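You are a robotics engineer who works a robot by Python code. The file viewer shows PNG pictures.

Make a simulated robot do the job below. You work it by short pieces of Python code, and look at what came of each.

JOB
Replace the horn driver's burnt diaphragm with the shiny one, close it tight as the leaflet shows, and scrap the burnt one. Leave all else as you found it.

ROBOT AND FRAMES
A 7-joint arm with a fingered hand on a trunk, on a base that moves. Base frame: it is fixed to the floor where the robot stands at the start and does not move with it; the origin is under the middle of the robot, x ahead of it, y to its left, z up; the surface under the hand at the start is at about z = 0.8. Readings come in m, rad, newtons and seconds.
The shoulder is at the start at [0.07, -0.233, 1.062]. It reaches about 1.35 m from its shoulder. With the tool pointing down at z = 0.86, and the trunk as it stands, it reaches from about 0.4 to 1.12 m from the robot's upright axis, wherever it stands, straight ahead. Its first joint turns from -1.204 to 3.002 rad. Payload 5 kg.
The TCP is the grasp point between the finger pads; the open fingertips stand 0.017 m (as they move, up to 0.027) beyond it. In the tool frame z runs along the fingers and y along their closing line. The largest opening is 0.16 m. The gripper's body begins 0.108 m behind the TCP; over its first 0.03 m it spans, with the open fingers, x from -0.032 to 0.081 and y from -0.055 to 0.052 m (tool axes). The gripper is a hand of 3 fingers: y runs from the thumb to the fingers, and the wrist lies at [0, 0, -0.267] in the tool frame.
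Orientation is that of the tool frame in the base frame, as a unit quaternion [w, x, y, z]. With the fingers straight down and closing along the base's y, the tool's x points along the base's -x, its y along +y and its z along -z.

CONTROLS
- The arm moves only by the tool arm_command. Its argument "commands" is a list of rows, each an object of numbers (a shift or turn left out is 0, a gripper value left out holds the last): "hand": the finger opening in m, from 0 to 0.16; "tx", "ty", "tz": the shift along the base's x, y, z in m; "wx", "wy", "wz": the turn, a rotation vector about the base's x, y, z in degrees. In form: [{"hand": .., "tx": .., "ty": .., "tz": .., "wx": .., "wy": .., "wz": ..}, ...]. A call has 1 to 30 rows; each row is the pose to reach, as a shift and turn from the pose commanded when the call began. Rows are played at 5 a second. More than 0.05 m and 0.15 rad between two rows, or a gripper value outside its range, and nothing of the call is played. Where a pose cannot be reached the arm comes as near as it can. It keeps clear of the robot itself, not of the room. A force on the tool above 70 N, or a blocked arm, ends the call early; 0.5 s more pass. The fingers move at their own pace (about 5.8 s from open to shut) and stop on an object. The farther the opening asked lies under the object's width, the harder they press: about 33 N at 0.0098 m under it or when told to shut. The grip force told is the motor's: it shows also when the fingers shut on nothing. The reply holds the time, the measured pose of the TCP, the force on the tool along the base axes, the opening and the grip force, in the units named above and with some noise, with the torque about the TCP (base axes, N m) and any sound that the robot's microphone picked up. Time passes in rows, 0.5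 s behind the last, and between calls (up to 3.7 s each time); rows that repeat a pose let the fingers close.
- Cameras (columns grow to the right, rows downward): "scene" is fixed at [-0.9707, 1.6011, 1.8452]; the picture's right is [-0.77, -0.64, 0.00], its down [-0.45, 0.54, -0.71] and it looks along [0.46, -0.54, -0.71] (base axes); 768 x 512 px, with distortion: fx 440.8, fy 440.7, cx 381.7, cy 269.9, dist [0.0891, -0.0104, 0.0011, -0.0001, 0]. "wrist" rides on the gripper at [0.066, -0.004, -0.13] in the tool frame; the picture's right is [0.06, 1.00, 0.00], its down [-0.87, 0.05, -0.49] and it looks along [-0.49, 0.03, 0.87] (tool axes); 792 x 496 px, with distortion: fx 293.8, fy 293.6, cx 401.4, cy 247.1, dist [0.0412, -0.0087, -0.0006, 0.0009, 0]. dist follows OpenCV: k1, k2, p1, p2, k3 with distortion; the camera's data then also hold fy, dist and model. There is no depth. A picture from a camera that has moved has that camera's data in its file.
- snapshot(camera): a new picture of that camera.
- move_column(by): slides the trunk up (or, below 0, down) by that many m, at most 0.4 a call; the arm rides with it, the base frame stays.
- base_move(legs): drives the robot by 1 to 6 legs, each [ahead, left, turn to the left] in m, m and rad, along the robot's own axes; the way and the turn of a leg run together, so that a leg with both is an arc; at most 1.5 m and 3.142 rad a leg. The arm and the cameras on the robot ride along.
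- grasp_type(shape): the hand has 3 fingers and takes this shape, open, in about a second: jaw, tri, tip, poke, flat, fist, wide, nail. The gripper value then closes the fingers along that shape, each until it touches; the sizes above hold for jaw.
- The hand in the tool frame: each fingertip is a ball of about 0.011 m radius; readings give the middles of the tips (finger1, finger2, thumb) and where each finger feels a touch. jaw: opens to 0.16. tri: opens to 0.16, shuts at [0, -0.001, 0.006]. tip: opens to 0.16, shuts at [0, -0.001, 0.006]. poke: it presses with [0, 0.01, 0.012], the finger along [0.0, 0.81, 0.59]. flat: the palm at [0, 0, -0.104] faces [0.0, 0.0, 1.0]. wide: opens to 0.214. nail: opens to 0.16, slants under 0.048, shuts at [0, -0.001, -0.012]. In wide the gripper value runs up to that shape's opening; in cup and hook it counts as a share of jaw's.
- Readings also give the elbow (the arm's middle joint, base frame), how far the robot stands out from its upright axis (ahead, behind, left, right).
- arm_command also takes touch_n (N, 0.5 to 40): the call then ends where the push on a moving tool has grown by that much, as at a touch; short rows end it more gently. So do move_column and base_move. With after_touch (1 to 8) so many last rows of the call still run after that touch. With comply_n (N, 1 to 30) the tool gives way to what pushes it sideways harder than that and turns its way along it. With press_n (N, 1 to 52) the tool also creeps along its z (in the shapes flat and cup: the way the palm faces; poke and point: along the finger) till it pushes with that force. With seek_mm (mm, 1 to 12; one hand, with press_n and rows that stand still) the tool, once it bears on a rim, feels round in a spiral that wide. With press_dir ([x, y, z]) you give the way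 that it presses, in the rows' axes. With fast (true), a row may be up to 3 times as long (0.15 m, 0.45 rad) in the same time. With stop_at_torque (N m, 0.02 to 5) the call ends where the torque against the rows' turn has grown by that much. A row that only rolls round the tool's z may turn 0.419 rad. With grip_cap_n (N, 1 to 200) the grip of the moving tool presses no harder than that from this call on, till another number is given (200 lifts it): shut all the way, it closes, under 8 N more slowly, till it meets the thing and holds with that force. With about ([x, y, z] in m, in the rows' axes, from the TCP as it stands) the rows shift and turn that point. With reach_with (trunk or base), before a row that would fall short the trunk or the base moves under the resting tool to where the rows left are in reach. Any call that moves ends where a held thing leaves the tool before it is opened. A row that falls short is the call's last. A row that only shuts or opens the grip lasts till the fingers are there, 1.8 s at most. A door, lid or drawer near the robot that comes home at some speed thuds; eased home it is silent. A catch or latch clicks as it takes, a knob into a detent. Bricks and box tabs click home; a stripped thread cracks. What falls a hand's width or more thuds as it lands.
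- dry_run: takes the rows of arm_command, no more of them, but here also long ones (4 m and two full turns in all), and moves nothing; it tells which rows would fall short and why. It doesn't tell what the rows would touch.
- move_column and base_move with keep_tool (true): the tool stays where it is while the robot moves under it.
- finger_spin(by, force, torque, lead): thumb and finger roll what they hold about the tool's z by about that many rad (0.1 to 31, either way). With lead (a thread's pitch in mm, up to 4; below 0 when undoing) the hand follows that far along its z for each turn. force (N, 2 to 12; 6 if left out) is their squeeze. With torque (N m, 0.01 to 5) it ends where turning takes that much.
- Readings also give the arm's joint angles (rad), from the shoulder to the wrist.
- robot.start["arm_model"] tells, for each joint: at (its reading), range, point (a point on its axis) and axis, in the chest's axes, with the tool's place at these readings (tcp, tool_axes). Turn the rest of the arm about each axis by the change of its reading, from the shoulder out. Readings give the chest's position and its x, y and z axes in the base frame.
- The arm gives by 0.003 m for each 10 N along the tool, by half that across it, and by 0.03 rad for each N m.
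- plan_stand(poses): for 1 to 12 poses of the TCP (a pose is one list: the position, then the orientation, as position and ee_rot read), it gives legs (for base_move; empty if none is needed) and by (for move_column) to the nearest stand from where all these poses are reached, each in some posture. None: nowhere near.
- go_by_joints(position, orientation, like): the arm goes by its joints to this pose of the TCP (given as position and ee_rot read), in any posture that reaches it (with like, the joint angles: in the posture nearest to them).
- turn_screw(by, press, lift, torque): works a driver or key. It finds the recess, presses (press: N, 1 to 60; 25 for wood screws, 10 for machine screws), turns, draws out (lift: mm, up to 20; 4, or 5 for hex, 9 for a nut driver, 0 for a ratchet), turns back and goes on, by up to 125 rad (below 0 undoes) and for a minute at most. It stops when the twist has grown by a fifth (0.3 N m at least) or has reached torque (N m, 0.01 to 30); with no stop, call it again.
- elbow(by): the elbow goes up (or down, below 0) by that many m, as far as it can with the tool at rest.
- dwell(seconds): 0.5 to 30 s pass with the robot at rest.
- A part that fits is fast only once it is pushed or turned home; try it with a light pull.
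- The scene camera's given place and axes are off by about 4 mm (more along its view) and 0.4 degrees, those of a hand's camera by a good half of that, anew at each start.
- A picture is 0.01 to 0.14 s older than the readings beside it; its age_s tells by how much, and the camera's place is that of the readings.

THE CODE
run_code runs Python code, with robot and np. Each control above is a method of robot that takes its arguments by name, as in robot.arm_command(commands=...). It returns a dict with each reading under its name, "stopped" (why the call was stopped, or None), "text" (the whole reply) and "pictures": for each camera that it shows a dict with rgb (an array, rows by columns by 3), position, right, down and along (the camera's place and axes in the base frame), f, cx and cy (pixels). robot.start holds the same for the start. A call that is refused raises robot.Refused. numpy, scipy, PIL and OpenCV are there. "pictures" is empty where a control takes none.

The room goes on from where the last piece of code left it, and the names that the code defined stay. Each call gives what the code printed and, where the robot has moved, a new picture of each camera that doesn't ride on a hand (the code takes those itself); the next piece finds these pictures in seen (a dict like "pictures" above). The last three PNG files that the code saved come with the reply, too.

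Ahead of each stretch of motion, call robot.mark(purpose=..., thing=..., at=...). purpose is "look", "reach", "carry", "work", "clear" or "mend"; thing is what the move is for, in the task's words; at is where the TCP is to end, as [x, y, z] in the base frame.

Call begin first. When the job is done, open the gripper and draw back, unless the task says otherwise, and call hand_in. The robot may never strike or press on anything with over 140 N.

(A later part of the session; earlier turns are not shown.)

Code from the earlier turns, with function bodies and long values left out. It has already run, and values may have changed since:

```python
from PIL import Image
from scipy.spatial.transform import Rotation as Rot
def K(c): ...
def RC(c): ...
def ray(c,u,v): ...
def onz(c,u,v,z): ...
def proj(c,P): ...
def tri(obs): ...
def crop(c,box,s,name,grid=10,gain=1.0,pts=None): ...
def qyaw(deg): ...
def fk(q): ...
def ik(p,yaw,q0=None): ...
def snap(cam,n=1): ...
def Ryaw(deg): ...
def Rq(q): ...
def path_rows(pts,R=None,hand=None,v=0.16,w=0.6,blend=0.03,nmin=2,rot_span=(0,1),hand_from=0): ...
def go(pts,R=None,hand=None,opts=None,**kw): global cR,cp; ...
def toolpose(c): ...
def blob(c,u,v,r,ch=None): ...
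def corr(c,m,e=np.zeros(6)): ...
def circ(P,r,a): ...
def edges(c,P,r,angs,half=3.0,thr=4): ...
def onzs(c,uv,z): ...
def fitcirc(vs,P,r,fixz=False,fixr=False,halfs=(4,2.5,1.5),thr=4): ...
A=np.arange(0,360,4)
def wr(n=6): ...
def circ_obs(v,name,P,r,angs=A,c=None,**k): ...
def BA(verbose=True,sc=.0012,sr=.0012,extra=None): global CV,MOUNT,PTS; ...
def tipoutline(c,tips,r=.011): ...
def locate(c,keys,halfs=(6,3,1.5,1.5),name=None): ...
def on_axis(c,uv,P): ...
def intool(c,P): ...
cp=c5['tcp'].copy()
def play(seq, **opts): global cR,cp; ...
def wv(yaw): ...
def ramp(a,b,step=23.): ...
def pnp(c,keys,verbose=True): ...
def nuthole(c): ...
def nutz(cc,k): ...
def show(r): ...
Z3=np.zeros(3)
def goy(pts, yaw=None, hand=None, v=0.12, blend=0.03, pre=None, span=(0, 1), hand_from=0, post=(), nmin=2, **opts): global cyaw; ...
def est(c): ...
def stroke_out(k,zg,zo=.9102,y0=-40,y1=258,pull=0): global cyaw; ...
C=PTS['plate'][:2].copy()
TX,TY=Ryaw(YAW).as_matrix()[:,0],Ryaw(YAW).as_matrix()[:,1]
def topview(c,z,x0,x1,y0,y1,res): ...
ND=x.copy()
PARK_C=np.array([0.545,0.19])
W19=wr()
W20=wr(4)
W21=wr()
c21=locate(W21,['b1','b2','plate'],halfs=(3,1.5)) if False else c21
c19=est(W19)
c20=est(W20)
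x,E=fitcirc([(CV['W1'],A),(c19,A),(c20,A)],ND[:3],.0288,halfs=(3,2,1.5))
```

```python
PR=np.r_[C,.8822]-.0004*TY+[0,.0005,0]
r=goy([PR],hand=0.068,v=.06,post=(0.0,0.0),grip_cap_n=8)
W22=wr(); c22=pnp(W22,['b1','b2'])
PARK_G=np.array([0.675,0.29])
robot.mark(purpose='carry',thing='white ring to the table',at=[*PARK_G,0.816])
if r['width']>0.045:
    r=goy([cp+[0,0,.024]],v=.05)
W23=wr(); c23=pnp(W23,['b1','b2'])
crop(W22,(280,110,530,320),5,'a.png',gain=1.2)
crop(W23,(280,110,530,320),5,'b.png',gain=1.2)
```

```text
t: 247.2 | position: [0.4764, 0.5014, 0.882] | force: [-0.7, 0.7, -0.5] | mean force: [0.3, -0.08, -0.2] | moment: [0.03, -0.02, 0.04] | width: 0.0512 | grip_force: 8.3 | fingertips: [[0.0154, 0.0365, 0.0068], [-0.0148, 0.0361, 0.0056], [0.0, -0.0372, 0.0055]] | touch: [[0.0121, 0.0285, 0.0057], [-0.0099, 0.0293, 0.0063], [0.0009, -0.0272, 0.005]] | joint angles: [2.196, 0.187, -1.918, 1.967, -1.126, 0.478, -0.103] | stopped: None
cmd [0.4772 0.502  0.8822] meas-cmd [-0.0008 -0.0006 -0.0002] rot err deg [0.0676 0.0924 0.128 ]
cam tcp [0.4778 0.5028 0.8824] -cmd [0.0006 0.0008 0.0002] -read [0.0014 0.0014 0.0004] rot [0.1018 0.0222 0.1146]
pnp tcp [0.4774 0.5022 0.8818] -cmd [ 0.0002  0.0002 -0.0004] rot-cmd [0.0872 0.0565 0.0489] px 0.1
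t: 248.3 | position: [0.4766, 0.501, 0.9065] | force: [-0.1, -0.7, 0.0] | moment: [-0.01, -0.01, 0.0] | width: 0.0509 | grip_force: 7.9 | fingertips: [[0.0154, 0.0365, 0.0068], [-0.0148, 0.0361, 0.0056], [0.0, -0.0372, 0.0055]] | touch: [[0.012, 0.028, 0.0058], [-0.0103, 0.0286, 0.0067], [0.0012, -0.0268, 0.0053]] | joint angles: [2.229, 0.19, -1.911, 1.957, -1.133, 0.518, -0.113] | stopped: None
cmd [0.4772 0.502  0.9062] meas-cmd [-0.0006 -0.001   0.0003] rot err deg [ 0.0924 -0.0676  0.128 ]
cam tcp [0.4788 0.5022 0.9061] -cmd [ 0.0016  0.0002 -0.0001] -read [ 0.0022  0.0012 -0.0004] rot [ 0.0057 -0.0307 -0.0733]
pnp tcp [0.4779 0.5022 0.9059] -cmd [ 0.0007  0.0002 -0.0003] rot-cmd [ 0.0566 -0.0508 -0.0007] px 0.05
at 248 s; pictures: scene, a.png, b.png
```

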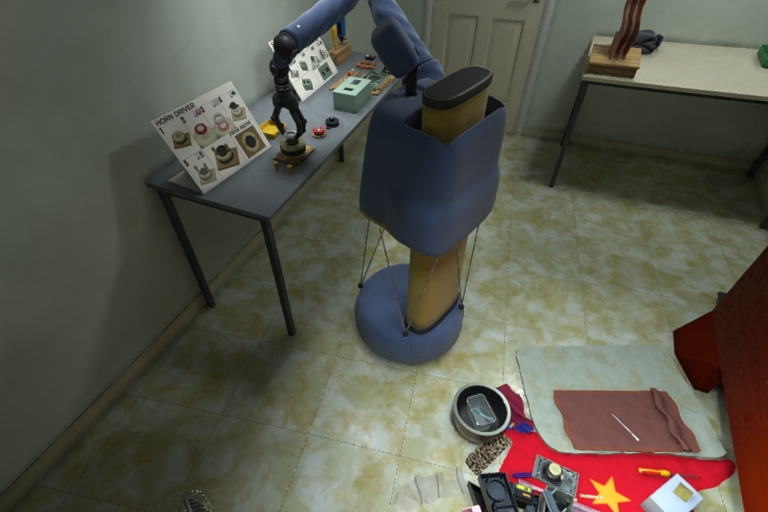

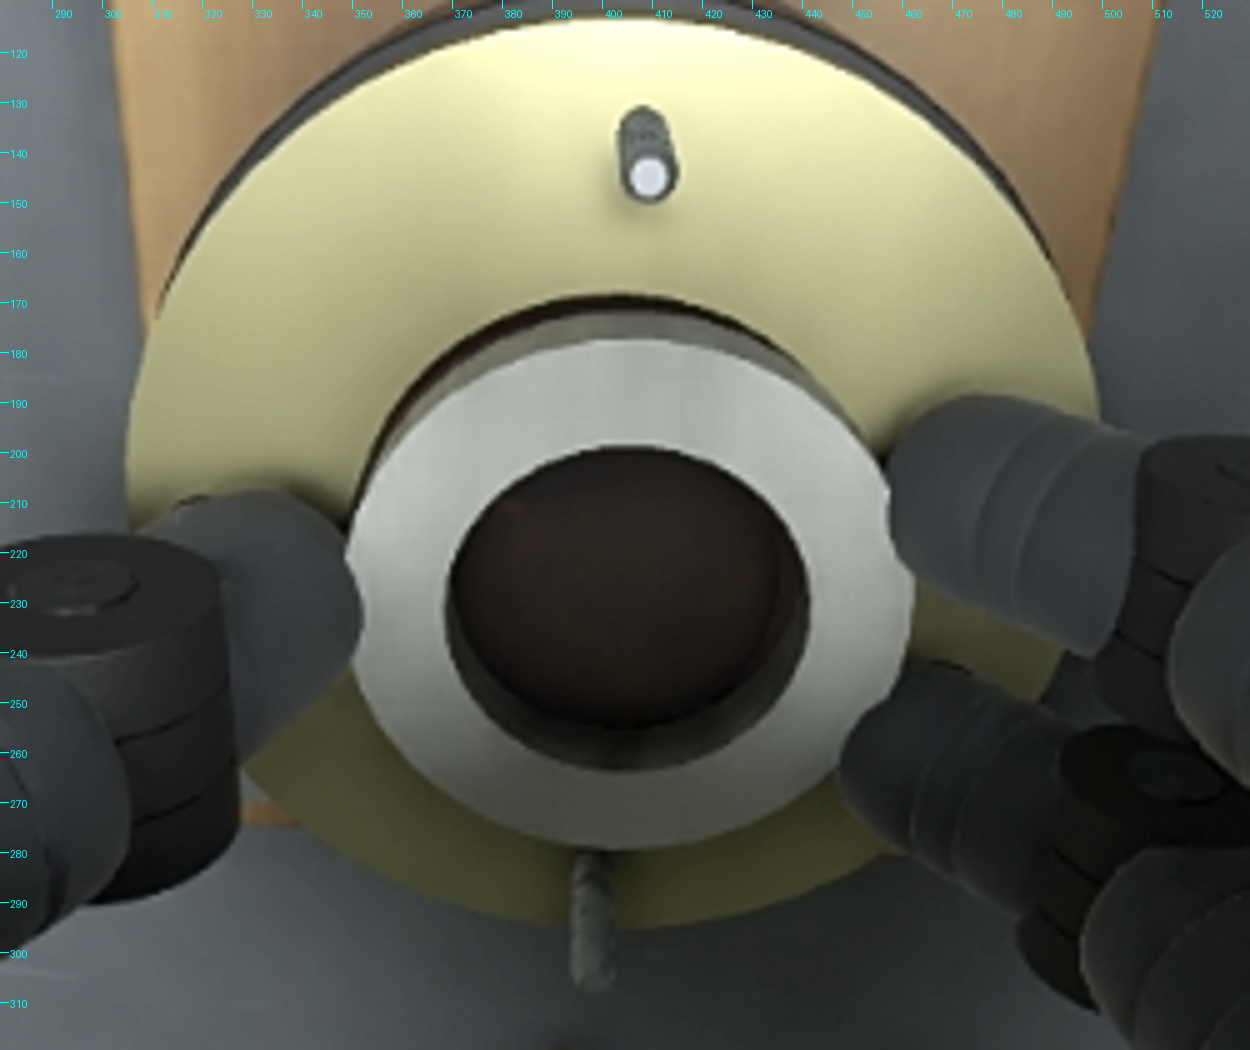

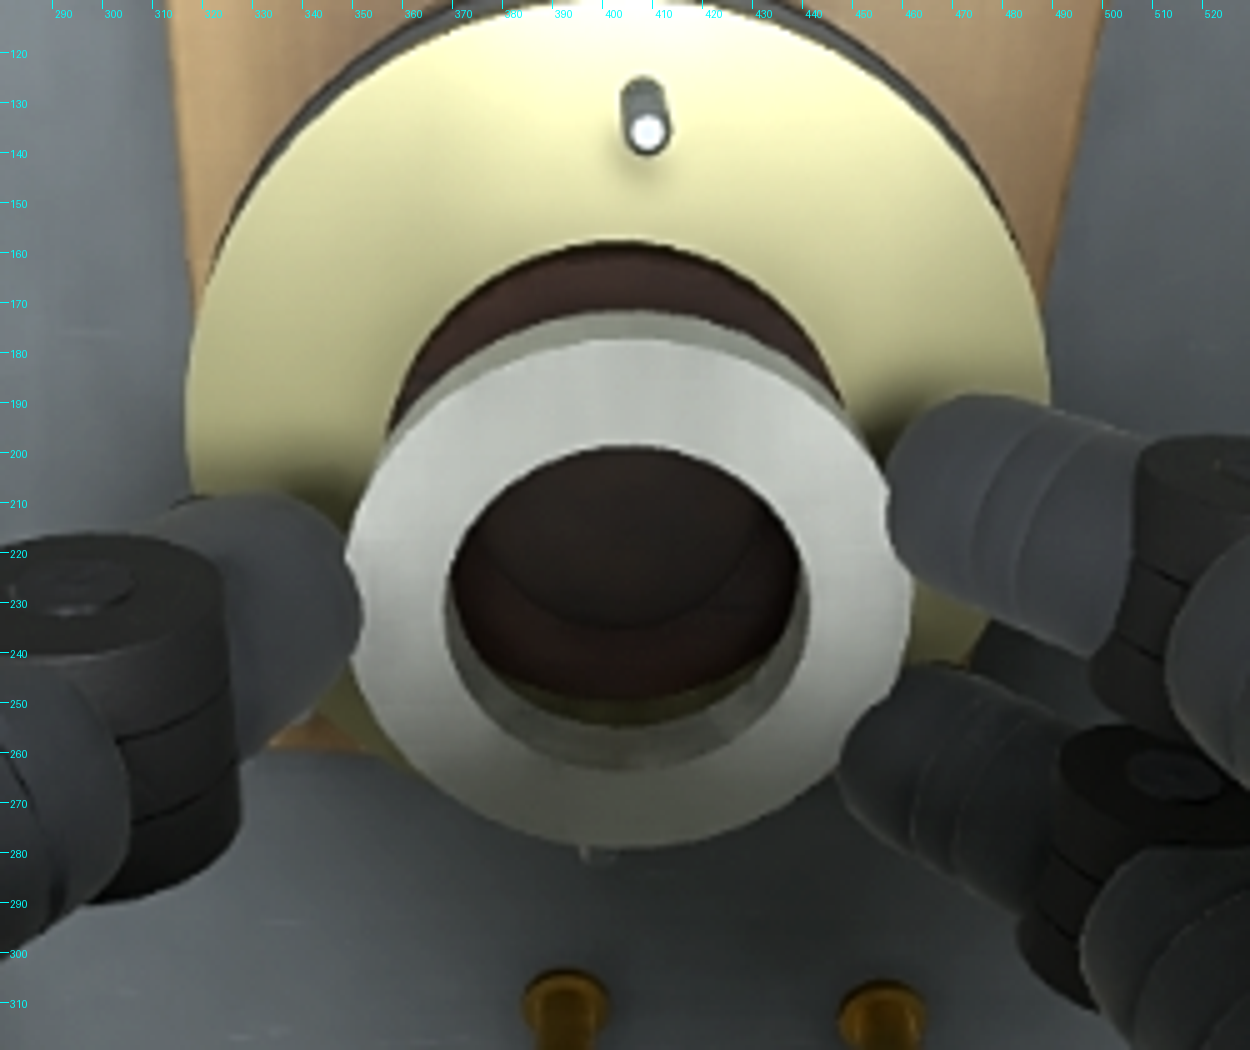

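```python
r=goy([[*cp[:2],.92],[*PARK_G,.905],[*PARK_G,.823]],v=.17)
r=goy([[*PARK_G,.811]],v=.008,touch_n=2.5)
W24=wr()
crop(W24,(280,110,530,320),5,'b.png',gain=1.2)
```

```text
t: 252.4 | position: [0.6742, 0.2888, 0.8208] | force: [0.5, 0.8, -0.3] | moment: [0.03, -0.03, 0.02] | width: 0.0509 | grip_force: 8.3 | fingertips: [[0.0144, 0.0362, 0.006], [-0.0148, 0.0361, 0.0056], [0.0, -0.0372, 0.0055]] | touch: [[0.0117, 0.0291, 0.0072], [-0.0092, 0.029, 0.0059], [0.0011, -0.0268, 0.0054]] | joint angles: [2.136, 0.38, -2.211, 1.684, -1.107, 0.468, -0.637] | stopped: None
cmd [0.675 0.29  0.823] meas-cmd [-0.0008 -0.0012 -0.0022] rot err deg [0.0676 0.0924 0.128 ]
t: 254.1 | position: [0.6745, 0.2898, 0.8186] | force: [0.2, -0.2, 1.0] | moment: [0.02, 0.01, 0.01] | width: 0.0514 | grip_force: 8.5 | fingertips: [[0.0144, 0.0362, 0.006], [-0.0156, 0.0359, 0.0047], [0.0, -0.0372, 0.0055]] | touch: [[0.0131, 0.0306, 0.0082], [-0.0094, 0.0282, 0.0055], [0.0009, -0.0285, 0.0068]] | joint angles: [2.131, 0.379, -2.211, 1.684, -1.105, 0.464, -0.637] | stopped in row 6: the force on the tool changed by as much as was asked; the commanded pose now lies on the row's line, as far along as the tool got | stopped: stopped in row 6: the force on the tool changed by as much as was asked; the commanded pose now lies on the row's line, as far along as the tool got
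cmd [0.675 0.29  0.811] meas-cmd [-0.0005 -0.0002  0.0076] rot err deg [0.0676 0.0924 0.128 ]
cam tcp [0.6771 0.29   0.8178] -cmd [ 0.0021 -0.      0.0068] -read [ 0.0026  0.0002 -0.0008] rot [-0.0088  0.0095 -0.0184]
at 254 s; pictures: scene, b.png
```

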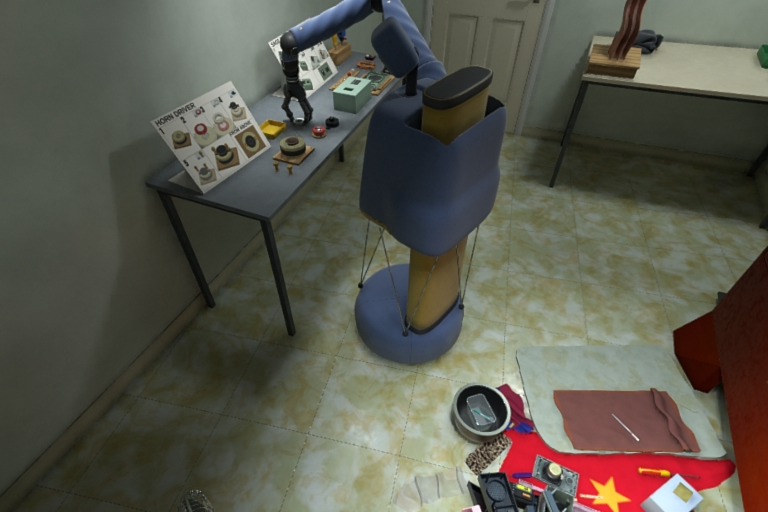

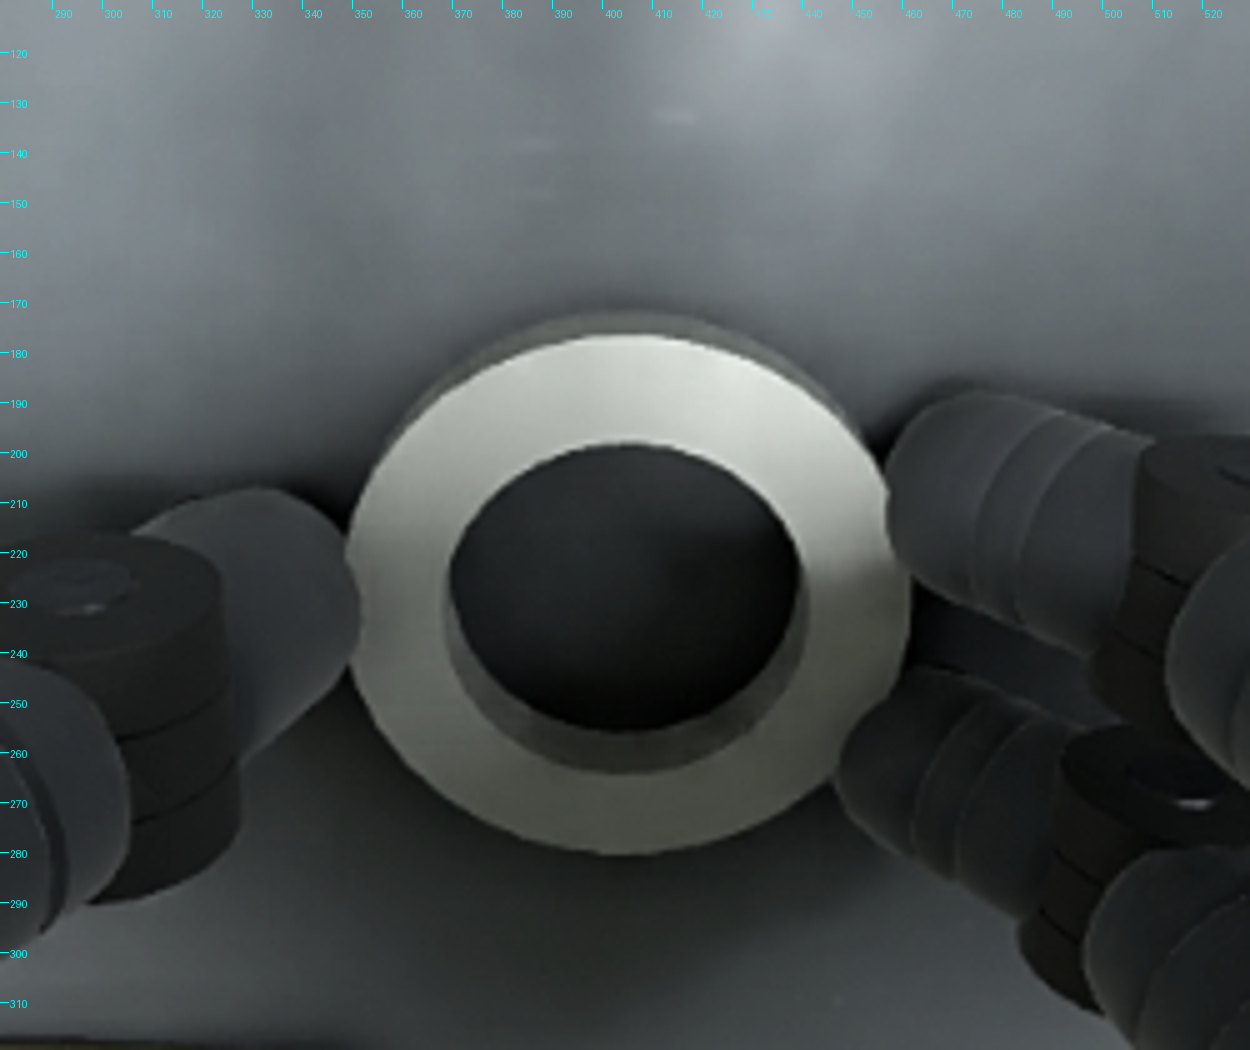

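```python
cp[2]=0.8182
robot.mark(purpose='clear',thing='white ring',at=[*PARK_G,0.86])
r=goy([[*PARK_G,0.858]],pre=[0.070,0.070],v=.1)
W25=wr(4)
robot.mark(purpose='reach',thing='burnt diaphragm',at=[*C,0.878])
r=goy([[*PARK_G,0.925],[*(C-.0015*TY[:2]),0.925],[*(C-.0015*TY[:2]),0.89]],v=.17)
W26=wr(); c26=pnp(W26,['b1','b2'])
crop(W25,(290,120,510,300),4,'b.png',gain=1.1)
crop(W26,(310,120,490,300),7,'a.png',gain=1.8)
```

```text
t: 256.5 | position: [0.6744, 0.2893, 0.8572] | force: [-0.7, -0.1, 0.3] | moment: [0.01, -0.03, 0.01] | width: 0.0698 | grip_force: 0.1 | fingertips: [[0.0149, 0.0459, 0.0074], [-0.0149, 0.045, 0.0073], [-0.001, -0.047, 0.0046]] | joint angles: [2.171, 0.38, -2.194, 1.672, -1.141, 0.51, -0.654] | stopped: None
cmd [0.675 0.29  0.858] meas-cmd [-0.0006 -0.0007 -0.0008] rot err deg [ 0.0924 -0.0676  0.128 ]
cam tcp [0.6764 0.2895 0.8586] -cmd [ 0.0014 -0.0005  0.0006] -read [0.002  0.0002 0.0014] rot [ 0.05    0.0601 -0.0223]
t: 260.4 | position: [0.4796, 0.5011, 0.8906] | force: [0.2, 0.3, -0.4] | moment: [0.02, -0.02, -0.03] | width: 0.0698 | grip_force: 0.1 | fingertips: [[0.0149, 0.0459, 0.0074], [-0.0149, 0.045, 0.0073], [-0.001, -0.047, 0.0046]] | joint angles: [2.203, 0.19, -1.913, 1.96, -1.134, 0.49, -0.112] | stopped: None
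cmd [0.4782 0.5018 0.89  ] meas-cmd [ 0.0014 -0.0007  0.0006] rot err deg [0.0676 0.0924 0.128 ]
cam tcp [0.4794 0.5009 0.8922] -cmd [ 0.0012 -0.001   0.0022] -read [-0.0002 -0.0002  0.0016] rot [-0.0516 -0.0576  0.0449]
pnp tcp [0.479  0.5019 0.8906] -cmd [0.0007 0.     0.0006] rot-cmd [0.0189 0.0234 0.0378] px 0.07
at 260 s; pictures: scene, b.png, a.png
```

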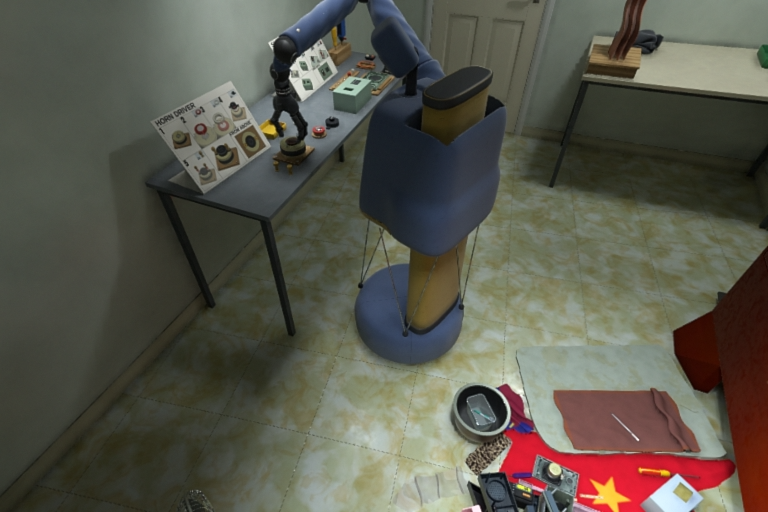

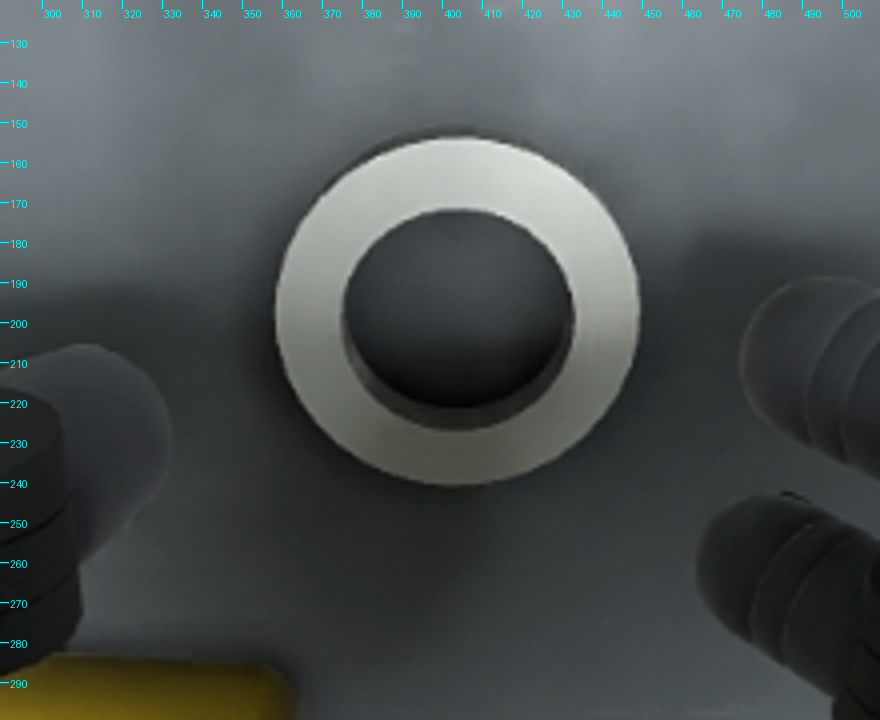

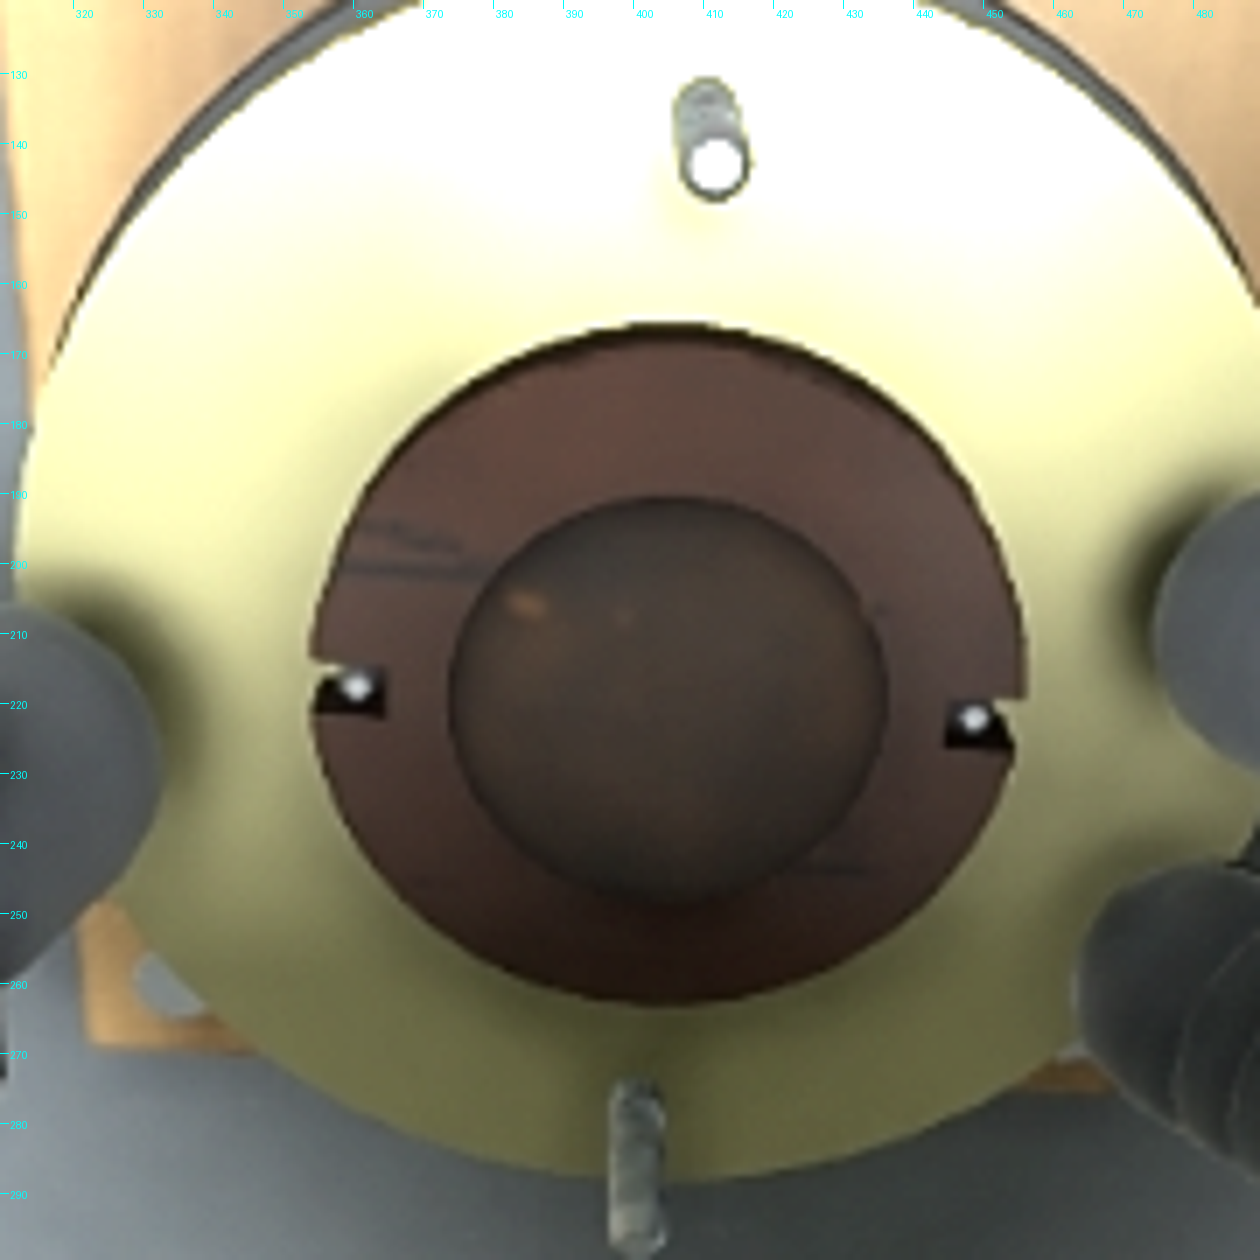

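```python
x,E=fitcirc([(c26,np.r_[25:190:3])],[*C,.8677],.0288,fixz=True)
x,E=fitcirc([(est(W25),A)],[*PARK_G,.8107],.0187,fixz=True,halfs=(5,3,1.5)); RING=x.copy()
pins=[onz(c26,*blob(W26,*uv,4),.8672) for uv in [(360.5,217.6),(448.6,222)]]; print(pins,np.mean(pins,0),np.degrees(np.arctan2(*(pins[0]-pins[1])[1::-1])))
PD=np.r_[C,.873]-.0010*TY
r=goy([PD],hand=.066,v=.012,touch_n=2.5)
W27=wr(); c27=pnp(W27,['b1','b2']); cp[2]=c27['tcp'][2]-.0002; cp[:2]=PD[:2]-.0001*TY[:2]
r=play([(cp.copy(),Z3,0.0)]*2,grip_cap_n=8)
W28=wr(); c28=pnp(W28,['b1','b2'])
crop(W28,(280,110,530,320),5,'a.png',gain=1.6)
```

```text
circle [476.73 501.61 867.7   29.  ] n [55] med 0.061
circle [674.27 286.95 810.7   18.51] n [90] med 0.047
[array([0.5007, 0.5092, 0.8672]), array([0.4527, 0.494 , 0.8672])] [0.4767 0.5016 0.8672] 17.56700178966631
t: 262.9 | position: [0.4775, 0.5023, 0.8778] | force: [0.5, -0.5, 0.8] | moment: [-0.05, 0.01, -0.01] | width: 0.066 | grip_force: 0.1 | fingertips: [[0.0152, 0.0445, 0.0066], [-0.0145, 0.044, 0.0057], [0.0001, -0.0447, 0.0048]] | touch: [[0.0168, 0.0442, 0.0186], -, -] | joint angles: [2.187, 0.188, -1.916, 1.965, -1.131, 0.473, -0.106] | stopped in row 10: the force on the tool changed by as much as was asked; the commanded pose now lies on the row's line, as far along as the tool got | stopped: stopped in row 10: the force on the tool changed by as much as was asked; the commanded pose now lies on the row's line, as far along as the tool got
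cmd [0.4778 0.5017 0.873 ] meas-cmd [-0.0003  0.0006  0.0048] rot err deg [0.0676 0.0924 0.128 ]
cam tcp [0.4774 0.5015 0.8801] -cmd [-0.0003 -0.0002  0.0071] -read [-0.0001 -0.0008  0.0023] rot [-0.0509  0.1254  0.1135]
pnp tcp [0.4783 0.5017 0.879 ] -cmd [0.0005 0.     0.006 ] rot-cmd [0.0064 0.1044 0.0542] px 0.1
t: 264.4 | position: [0.4776, 0.5023, 0.8781] | force: [-0.2, -0.1, 1.8] | mean force: [-0.38, -0.08, 0.68] | moment: [-0.02, 0.01, -0.01] | width: 0.0477 | grip_force: 5.3 | fingertips: [[0.0148, 0.035, 0.0058], [-0.0148, 0.035, 0.0062], [0.0004, -0.0351, 0.005]] | touch: [[0.0115, 0.0274, 0.0095], [-0.0121, 0.028, 0.0104], [0.0004, -0.0264, 0.0111]] | joint angles: [2.187, 0.188, -1.916, 1.967, -1.131, 0.471, -0.106] | stopped: None
cmd [0.4779 0.5017 0.8788] meas-cmd [-0.0003  0.0006 -0.0007] rot err deg [0.0676 0.0924 0.128 ]
cam tcp [0.4775 0.5015 0.8804] -cmd [-0.0004 -0.0002  0.0016] -read [-0.0001 -0.0008  0.0023] rot [-0.0037  0.0583  0.117 ]
pnp tcp [0.4784 0.5017 0.8792] -cmd [0.0005 0.     0.0004] rot-cmd [0.031  0.0709 0.0583] px 0.09
at 264 s; pictures: scene, a.png
```

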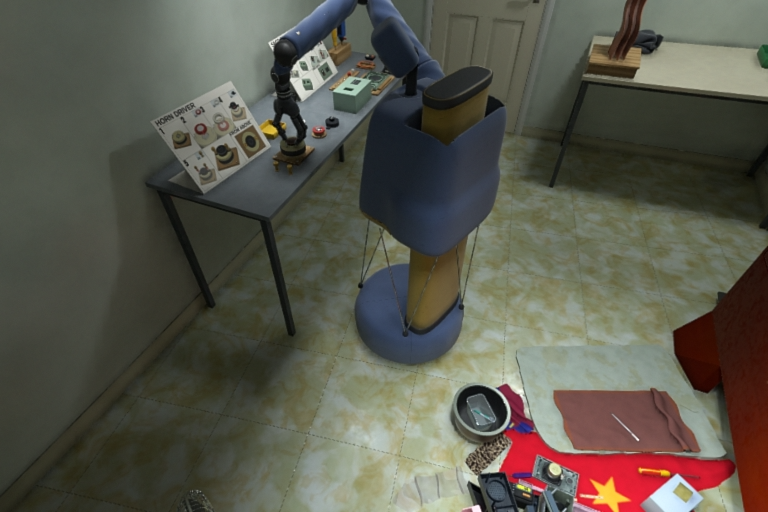

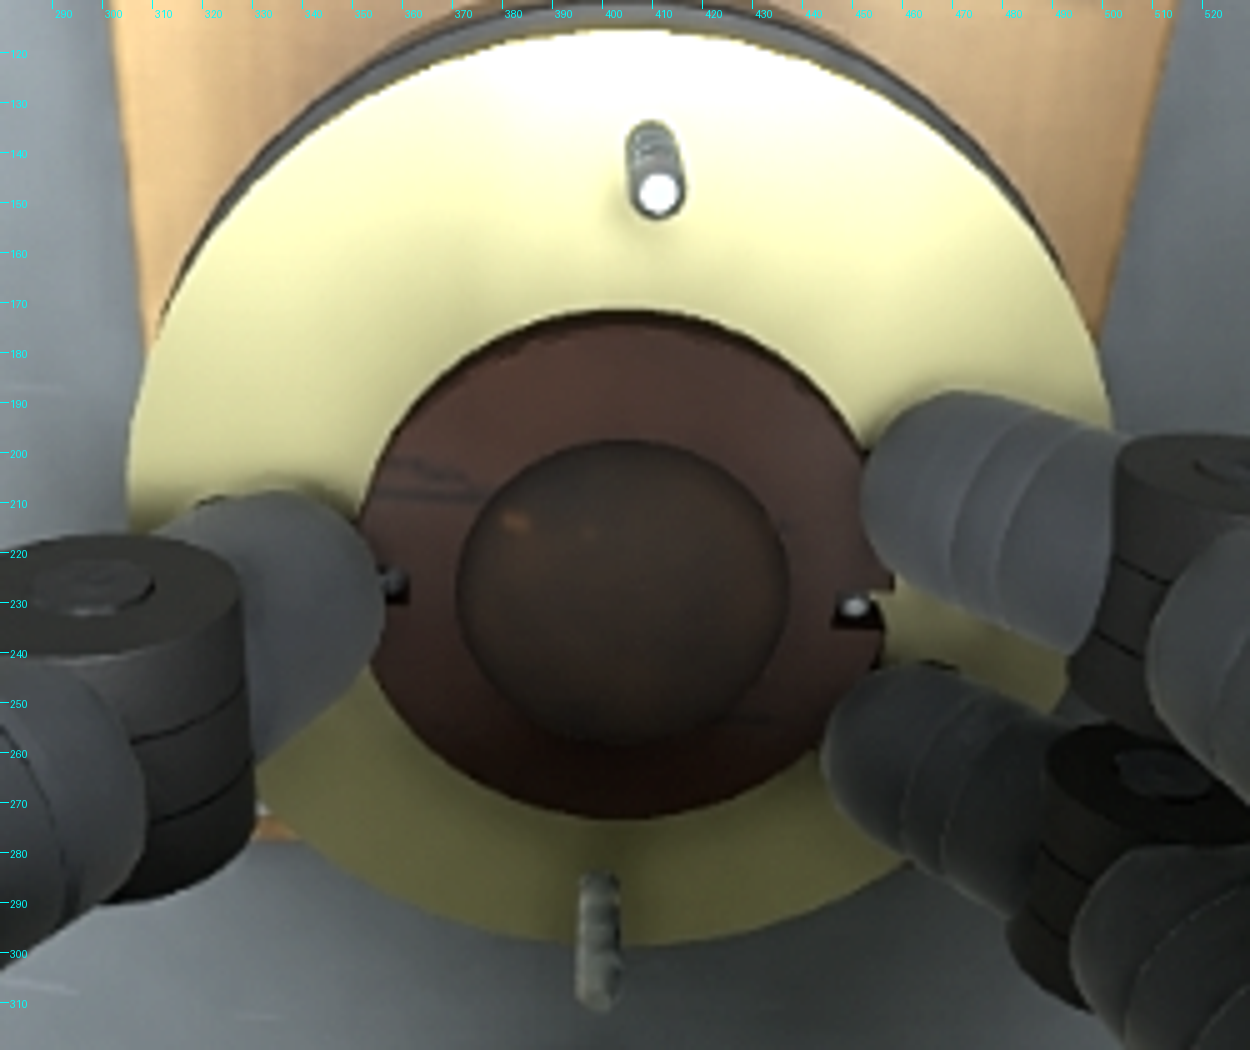

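```python
c=CV['W1']
corners=[onz(c,791.5-u/2,495.5-v/2,.826) for u,v in [(897,393),(1047,363),(1113,468),(943,508)]]; print(corners,np.mean(corners,0))
print(tri([(CV['W1'],791.5-1110/2,495.5-467/2),(CV['W0'],1090/2-.5,359/2-.5)]),tri([(CV['W1'],791.5-946/2,495.5-505/2),(CV['W0'],1308/2-.5,312/2-.5)]))
TRAY=np.mean(corners,0)[:2]
robot.mark(purpose='carry',thing='burnt diaphragm to the scrap tray',at=[*TRAY,0.845])
r=goy([cp+[0,0,.026]],v=.03)
W29=wr(); c29=pnp(W29,['b1','b2'])
crop(W29,(280,110,530,320),5,'a.png',gain=1.6)
crop(snap('scene',4),(255,105,335,175),12,'b.png',gain=1.6)
```

```text
[array([0.7411, 0.5108, 0.826 ]), array([0.7758, 0.3931, 0.826 ]), array([0.6803, 0.3636, 0.826 ]), array([0.6425, 0.484 , 0.826 ])] [0.7099 0.4379 0.826 ]
(array([0.679 , 0.3657, 0.8266]), [0.0014693417448305014, 0.001469341744830481]) (array([0.6452, 0.4815, 0.8253]), [0.00012823902371011424, 0.00012823902371009724])
t: 265.5 | position: [0.4785, 0.5018, 0.8947] | force: [-0.5, -0.2, 0.8] | moment: [0.01, 0.05, -0.04] | width: 0.033 | grip_force: 0.2 | fingertips: [[0.0155, 0.0283, 0.0062], [-0.0152, 0.028, 0.0074], [0.0001, -0.0251, 0.0057]] | joint angles: [2.204, 0.194, -1.904, 1.962, -1.141, 0.494, -0.113] | stopped in row 5: the held thing left the tool; the commanded pose is now the measured one | stopped: stopped in row 5: the held thing left the tool; the commanded pose is now the measured one
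cmd [0.4779 0.5017 0.9048] meas-cmd [ 0.0006  0.0001 -0.0101] rot err deg [ 0.0924 -0.0676  0.128 ]
cam tcp [0.4795 0.5021 0.8963] -cmd [ 0.0017  0.0004 -0.0086] -read [0.001  0.0003 0.0016] rot [0.0137 0.0727 0.0546]
pnp tcp [0.4785 0.5012 0.8948] -cmd [ 0.0006 -0.0005 -0.01  ] rot-cmd [0.0507 0.0097 0.0371] px 0.08
at 266 s; pictures: scene, a.png, b.png
```

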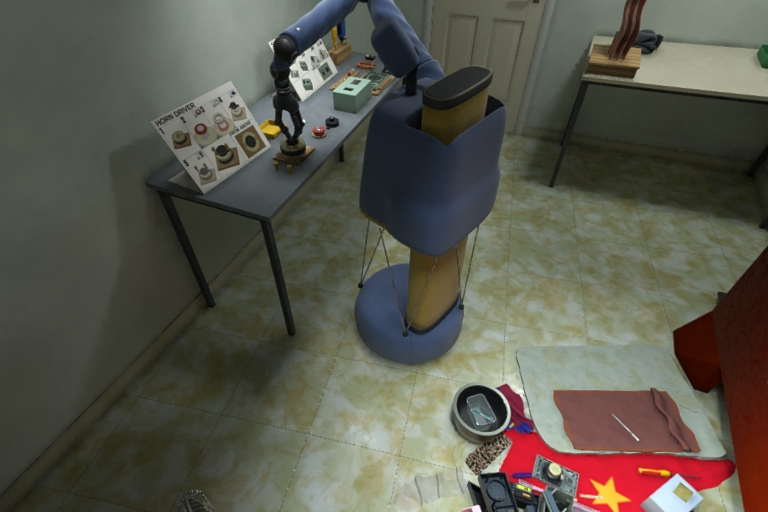

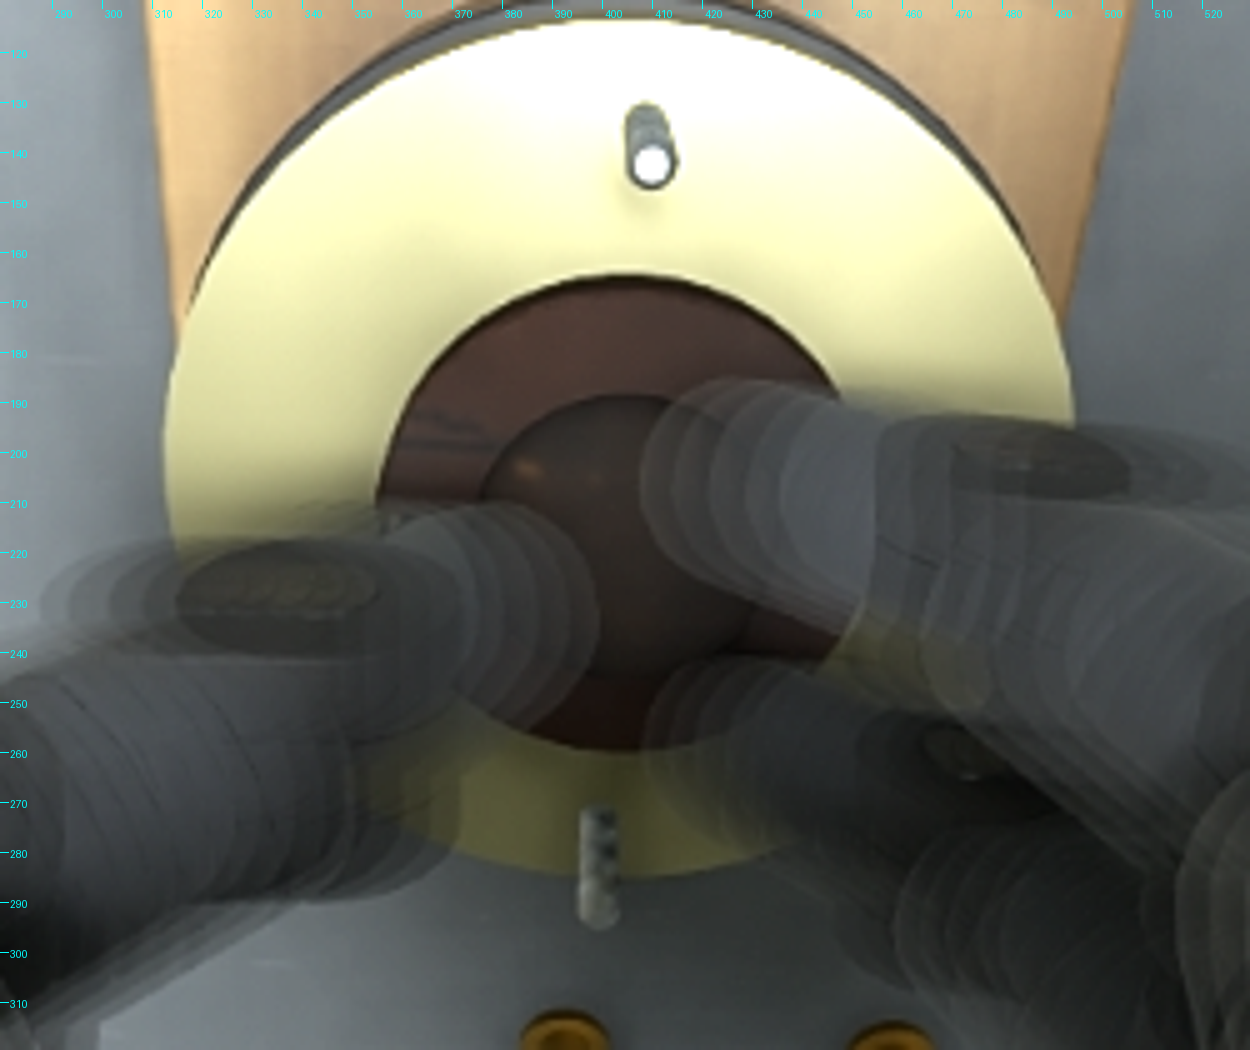

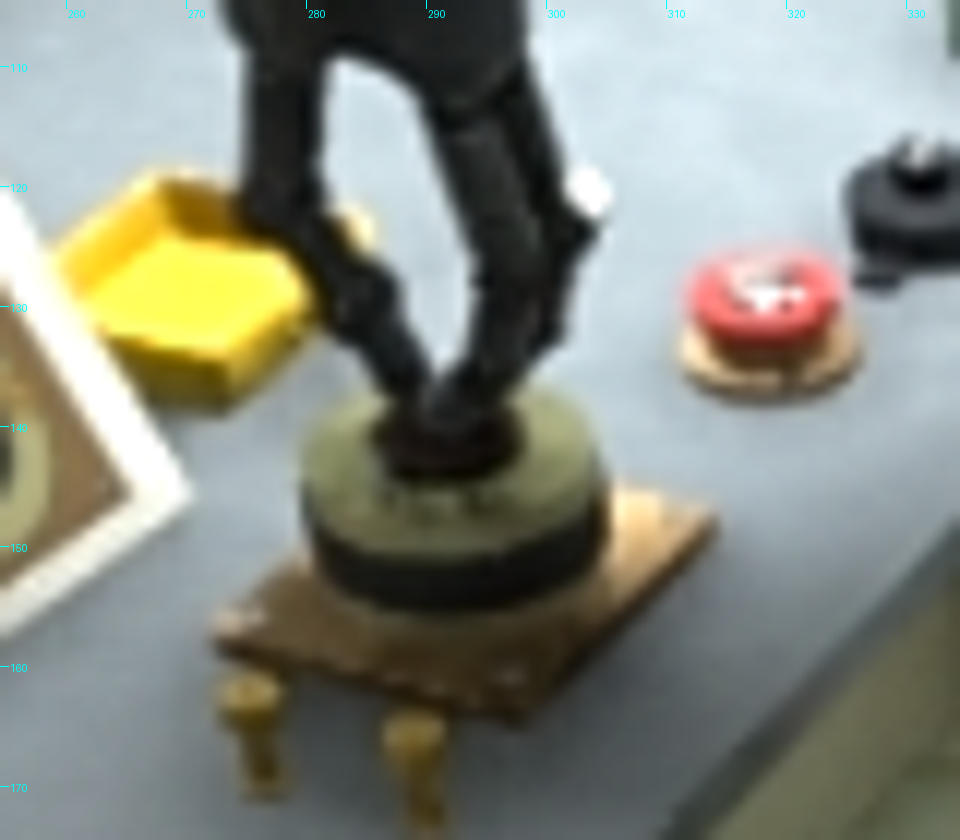

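```python
cp=c29['tcp'].copy(); cR=Rot.from_matrix(c29['R'])
robot.mark(purpose='mend',thing='grip the burnt diaphragm anew',at=[*C,0.875])
r=goy([np.r_[PD[:2],.906]],hand=.07,v=.06)
r=robot.grasp_type(shape='nail'); show(r)
r=goy([np.r_[PD[:2],.892]],hand=.062,v=.012,post=(.062,))
W30=wr(); c30=pnp(W30,['b1','b2'])
crop(W30,(240,140,570,330),5,'a.png',gain=1.8)
crop(snap('scene',4),(255,105,335,175),12,'b.png',gain=1.6)
```

```text
t: 267.4 | position: [0.4771, 0.5007, 0.9063] | force: [0.7, 0.2, -0.1] | moment: [0.02, 0.01, 0.01] | width: 0.0686 | grip_force: 0.0 | fingertips: [[0.015, 0.0452, 0.0066], [-0.0148, 0.0457, 0.0058], [0.0, -0.046, 0.0049]] | joint angles: [2.215, 0.195, -1.895, 1.955, -1.152, 0.513, -0.119] | stopped: None
cmd [0.4778 0.5017 0.906 ] meas-cmd [-0.0007 -0.001   0.0003] rot err deg [0.0676 0.0924 0.128 ]
t: 268.2 | position: [0.4772, 0.5006, 0.9062] | force: [-0.4, 0.2, -0.1] | moment: [-0.02, -0.01, 0.01] | width: 0.1591 | grip_force: 0.1 | fingertips: [[0.0144, 0.0895, 0.0063], [-0.0153, 0.0888, 0.0061], [0.0, -0.0911, 0.006]] | joint angles: [2.215, 0.195, -1.895, 1.955, -1.152, 0.513, -0.119] | stopped: None
t: 272.2 | position: [0.4765, 0.5017, 0.8916] | force: [0.3, 0.2, 0.2] | moment: [-0.03, -0.04, -0.01] | width: 0.062 | grip_force: 0.2 | fingertips: [[0.0153, 0.0417, -0.0015], [-0.0154, 0.0423, -0.0007], [0.0003, -0.0421, -0.0038]] | joint angles: [2.197, 0.192, -1.902, 1.962, -1.145, 0.489, -0.112] | stopped: None
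cmd [0.4778 0.5017 0.892 ] meas-cmd [-0.0013  0.     -0.0004] rot err deg [0.0676 0.0924 0.128 ]
cam tcp [0.4774 0.5028 0.8933] -cmd [-0.0004  0.0011  0.0013] -read [0.0009 0.0011 0.0017] rot [-0.0028  0.0338  0.0397]
pnp tcp [0.4776 0.5019 0.8922] -cmd [-0.0002  0.0002  0.0002] rot-cmd [0.0315 0.0594 0.0373] px 0.07
at 272 s; pictures: scene, a.png, b.png
```

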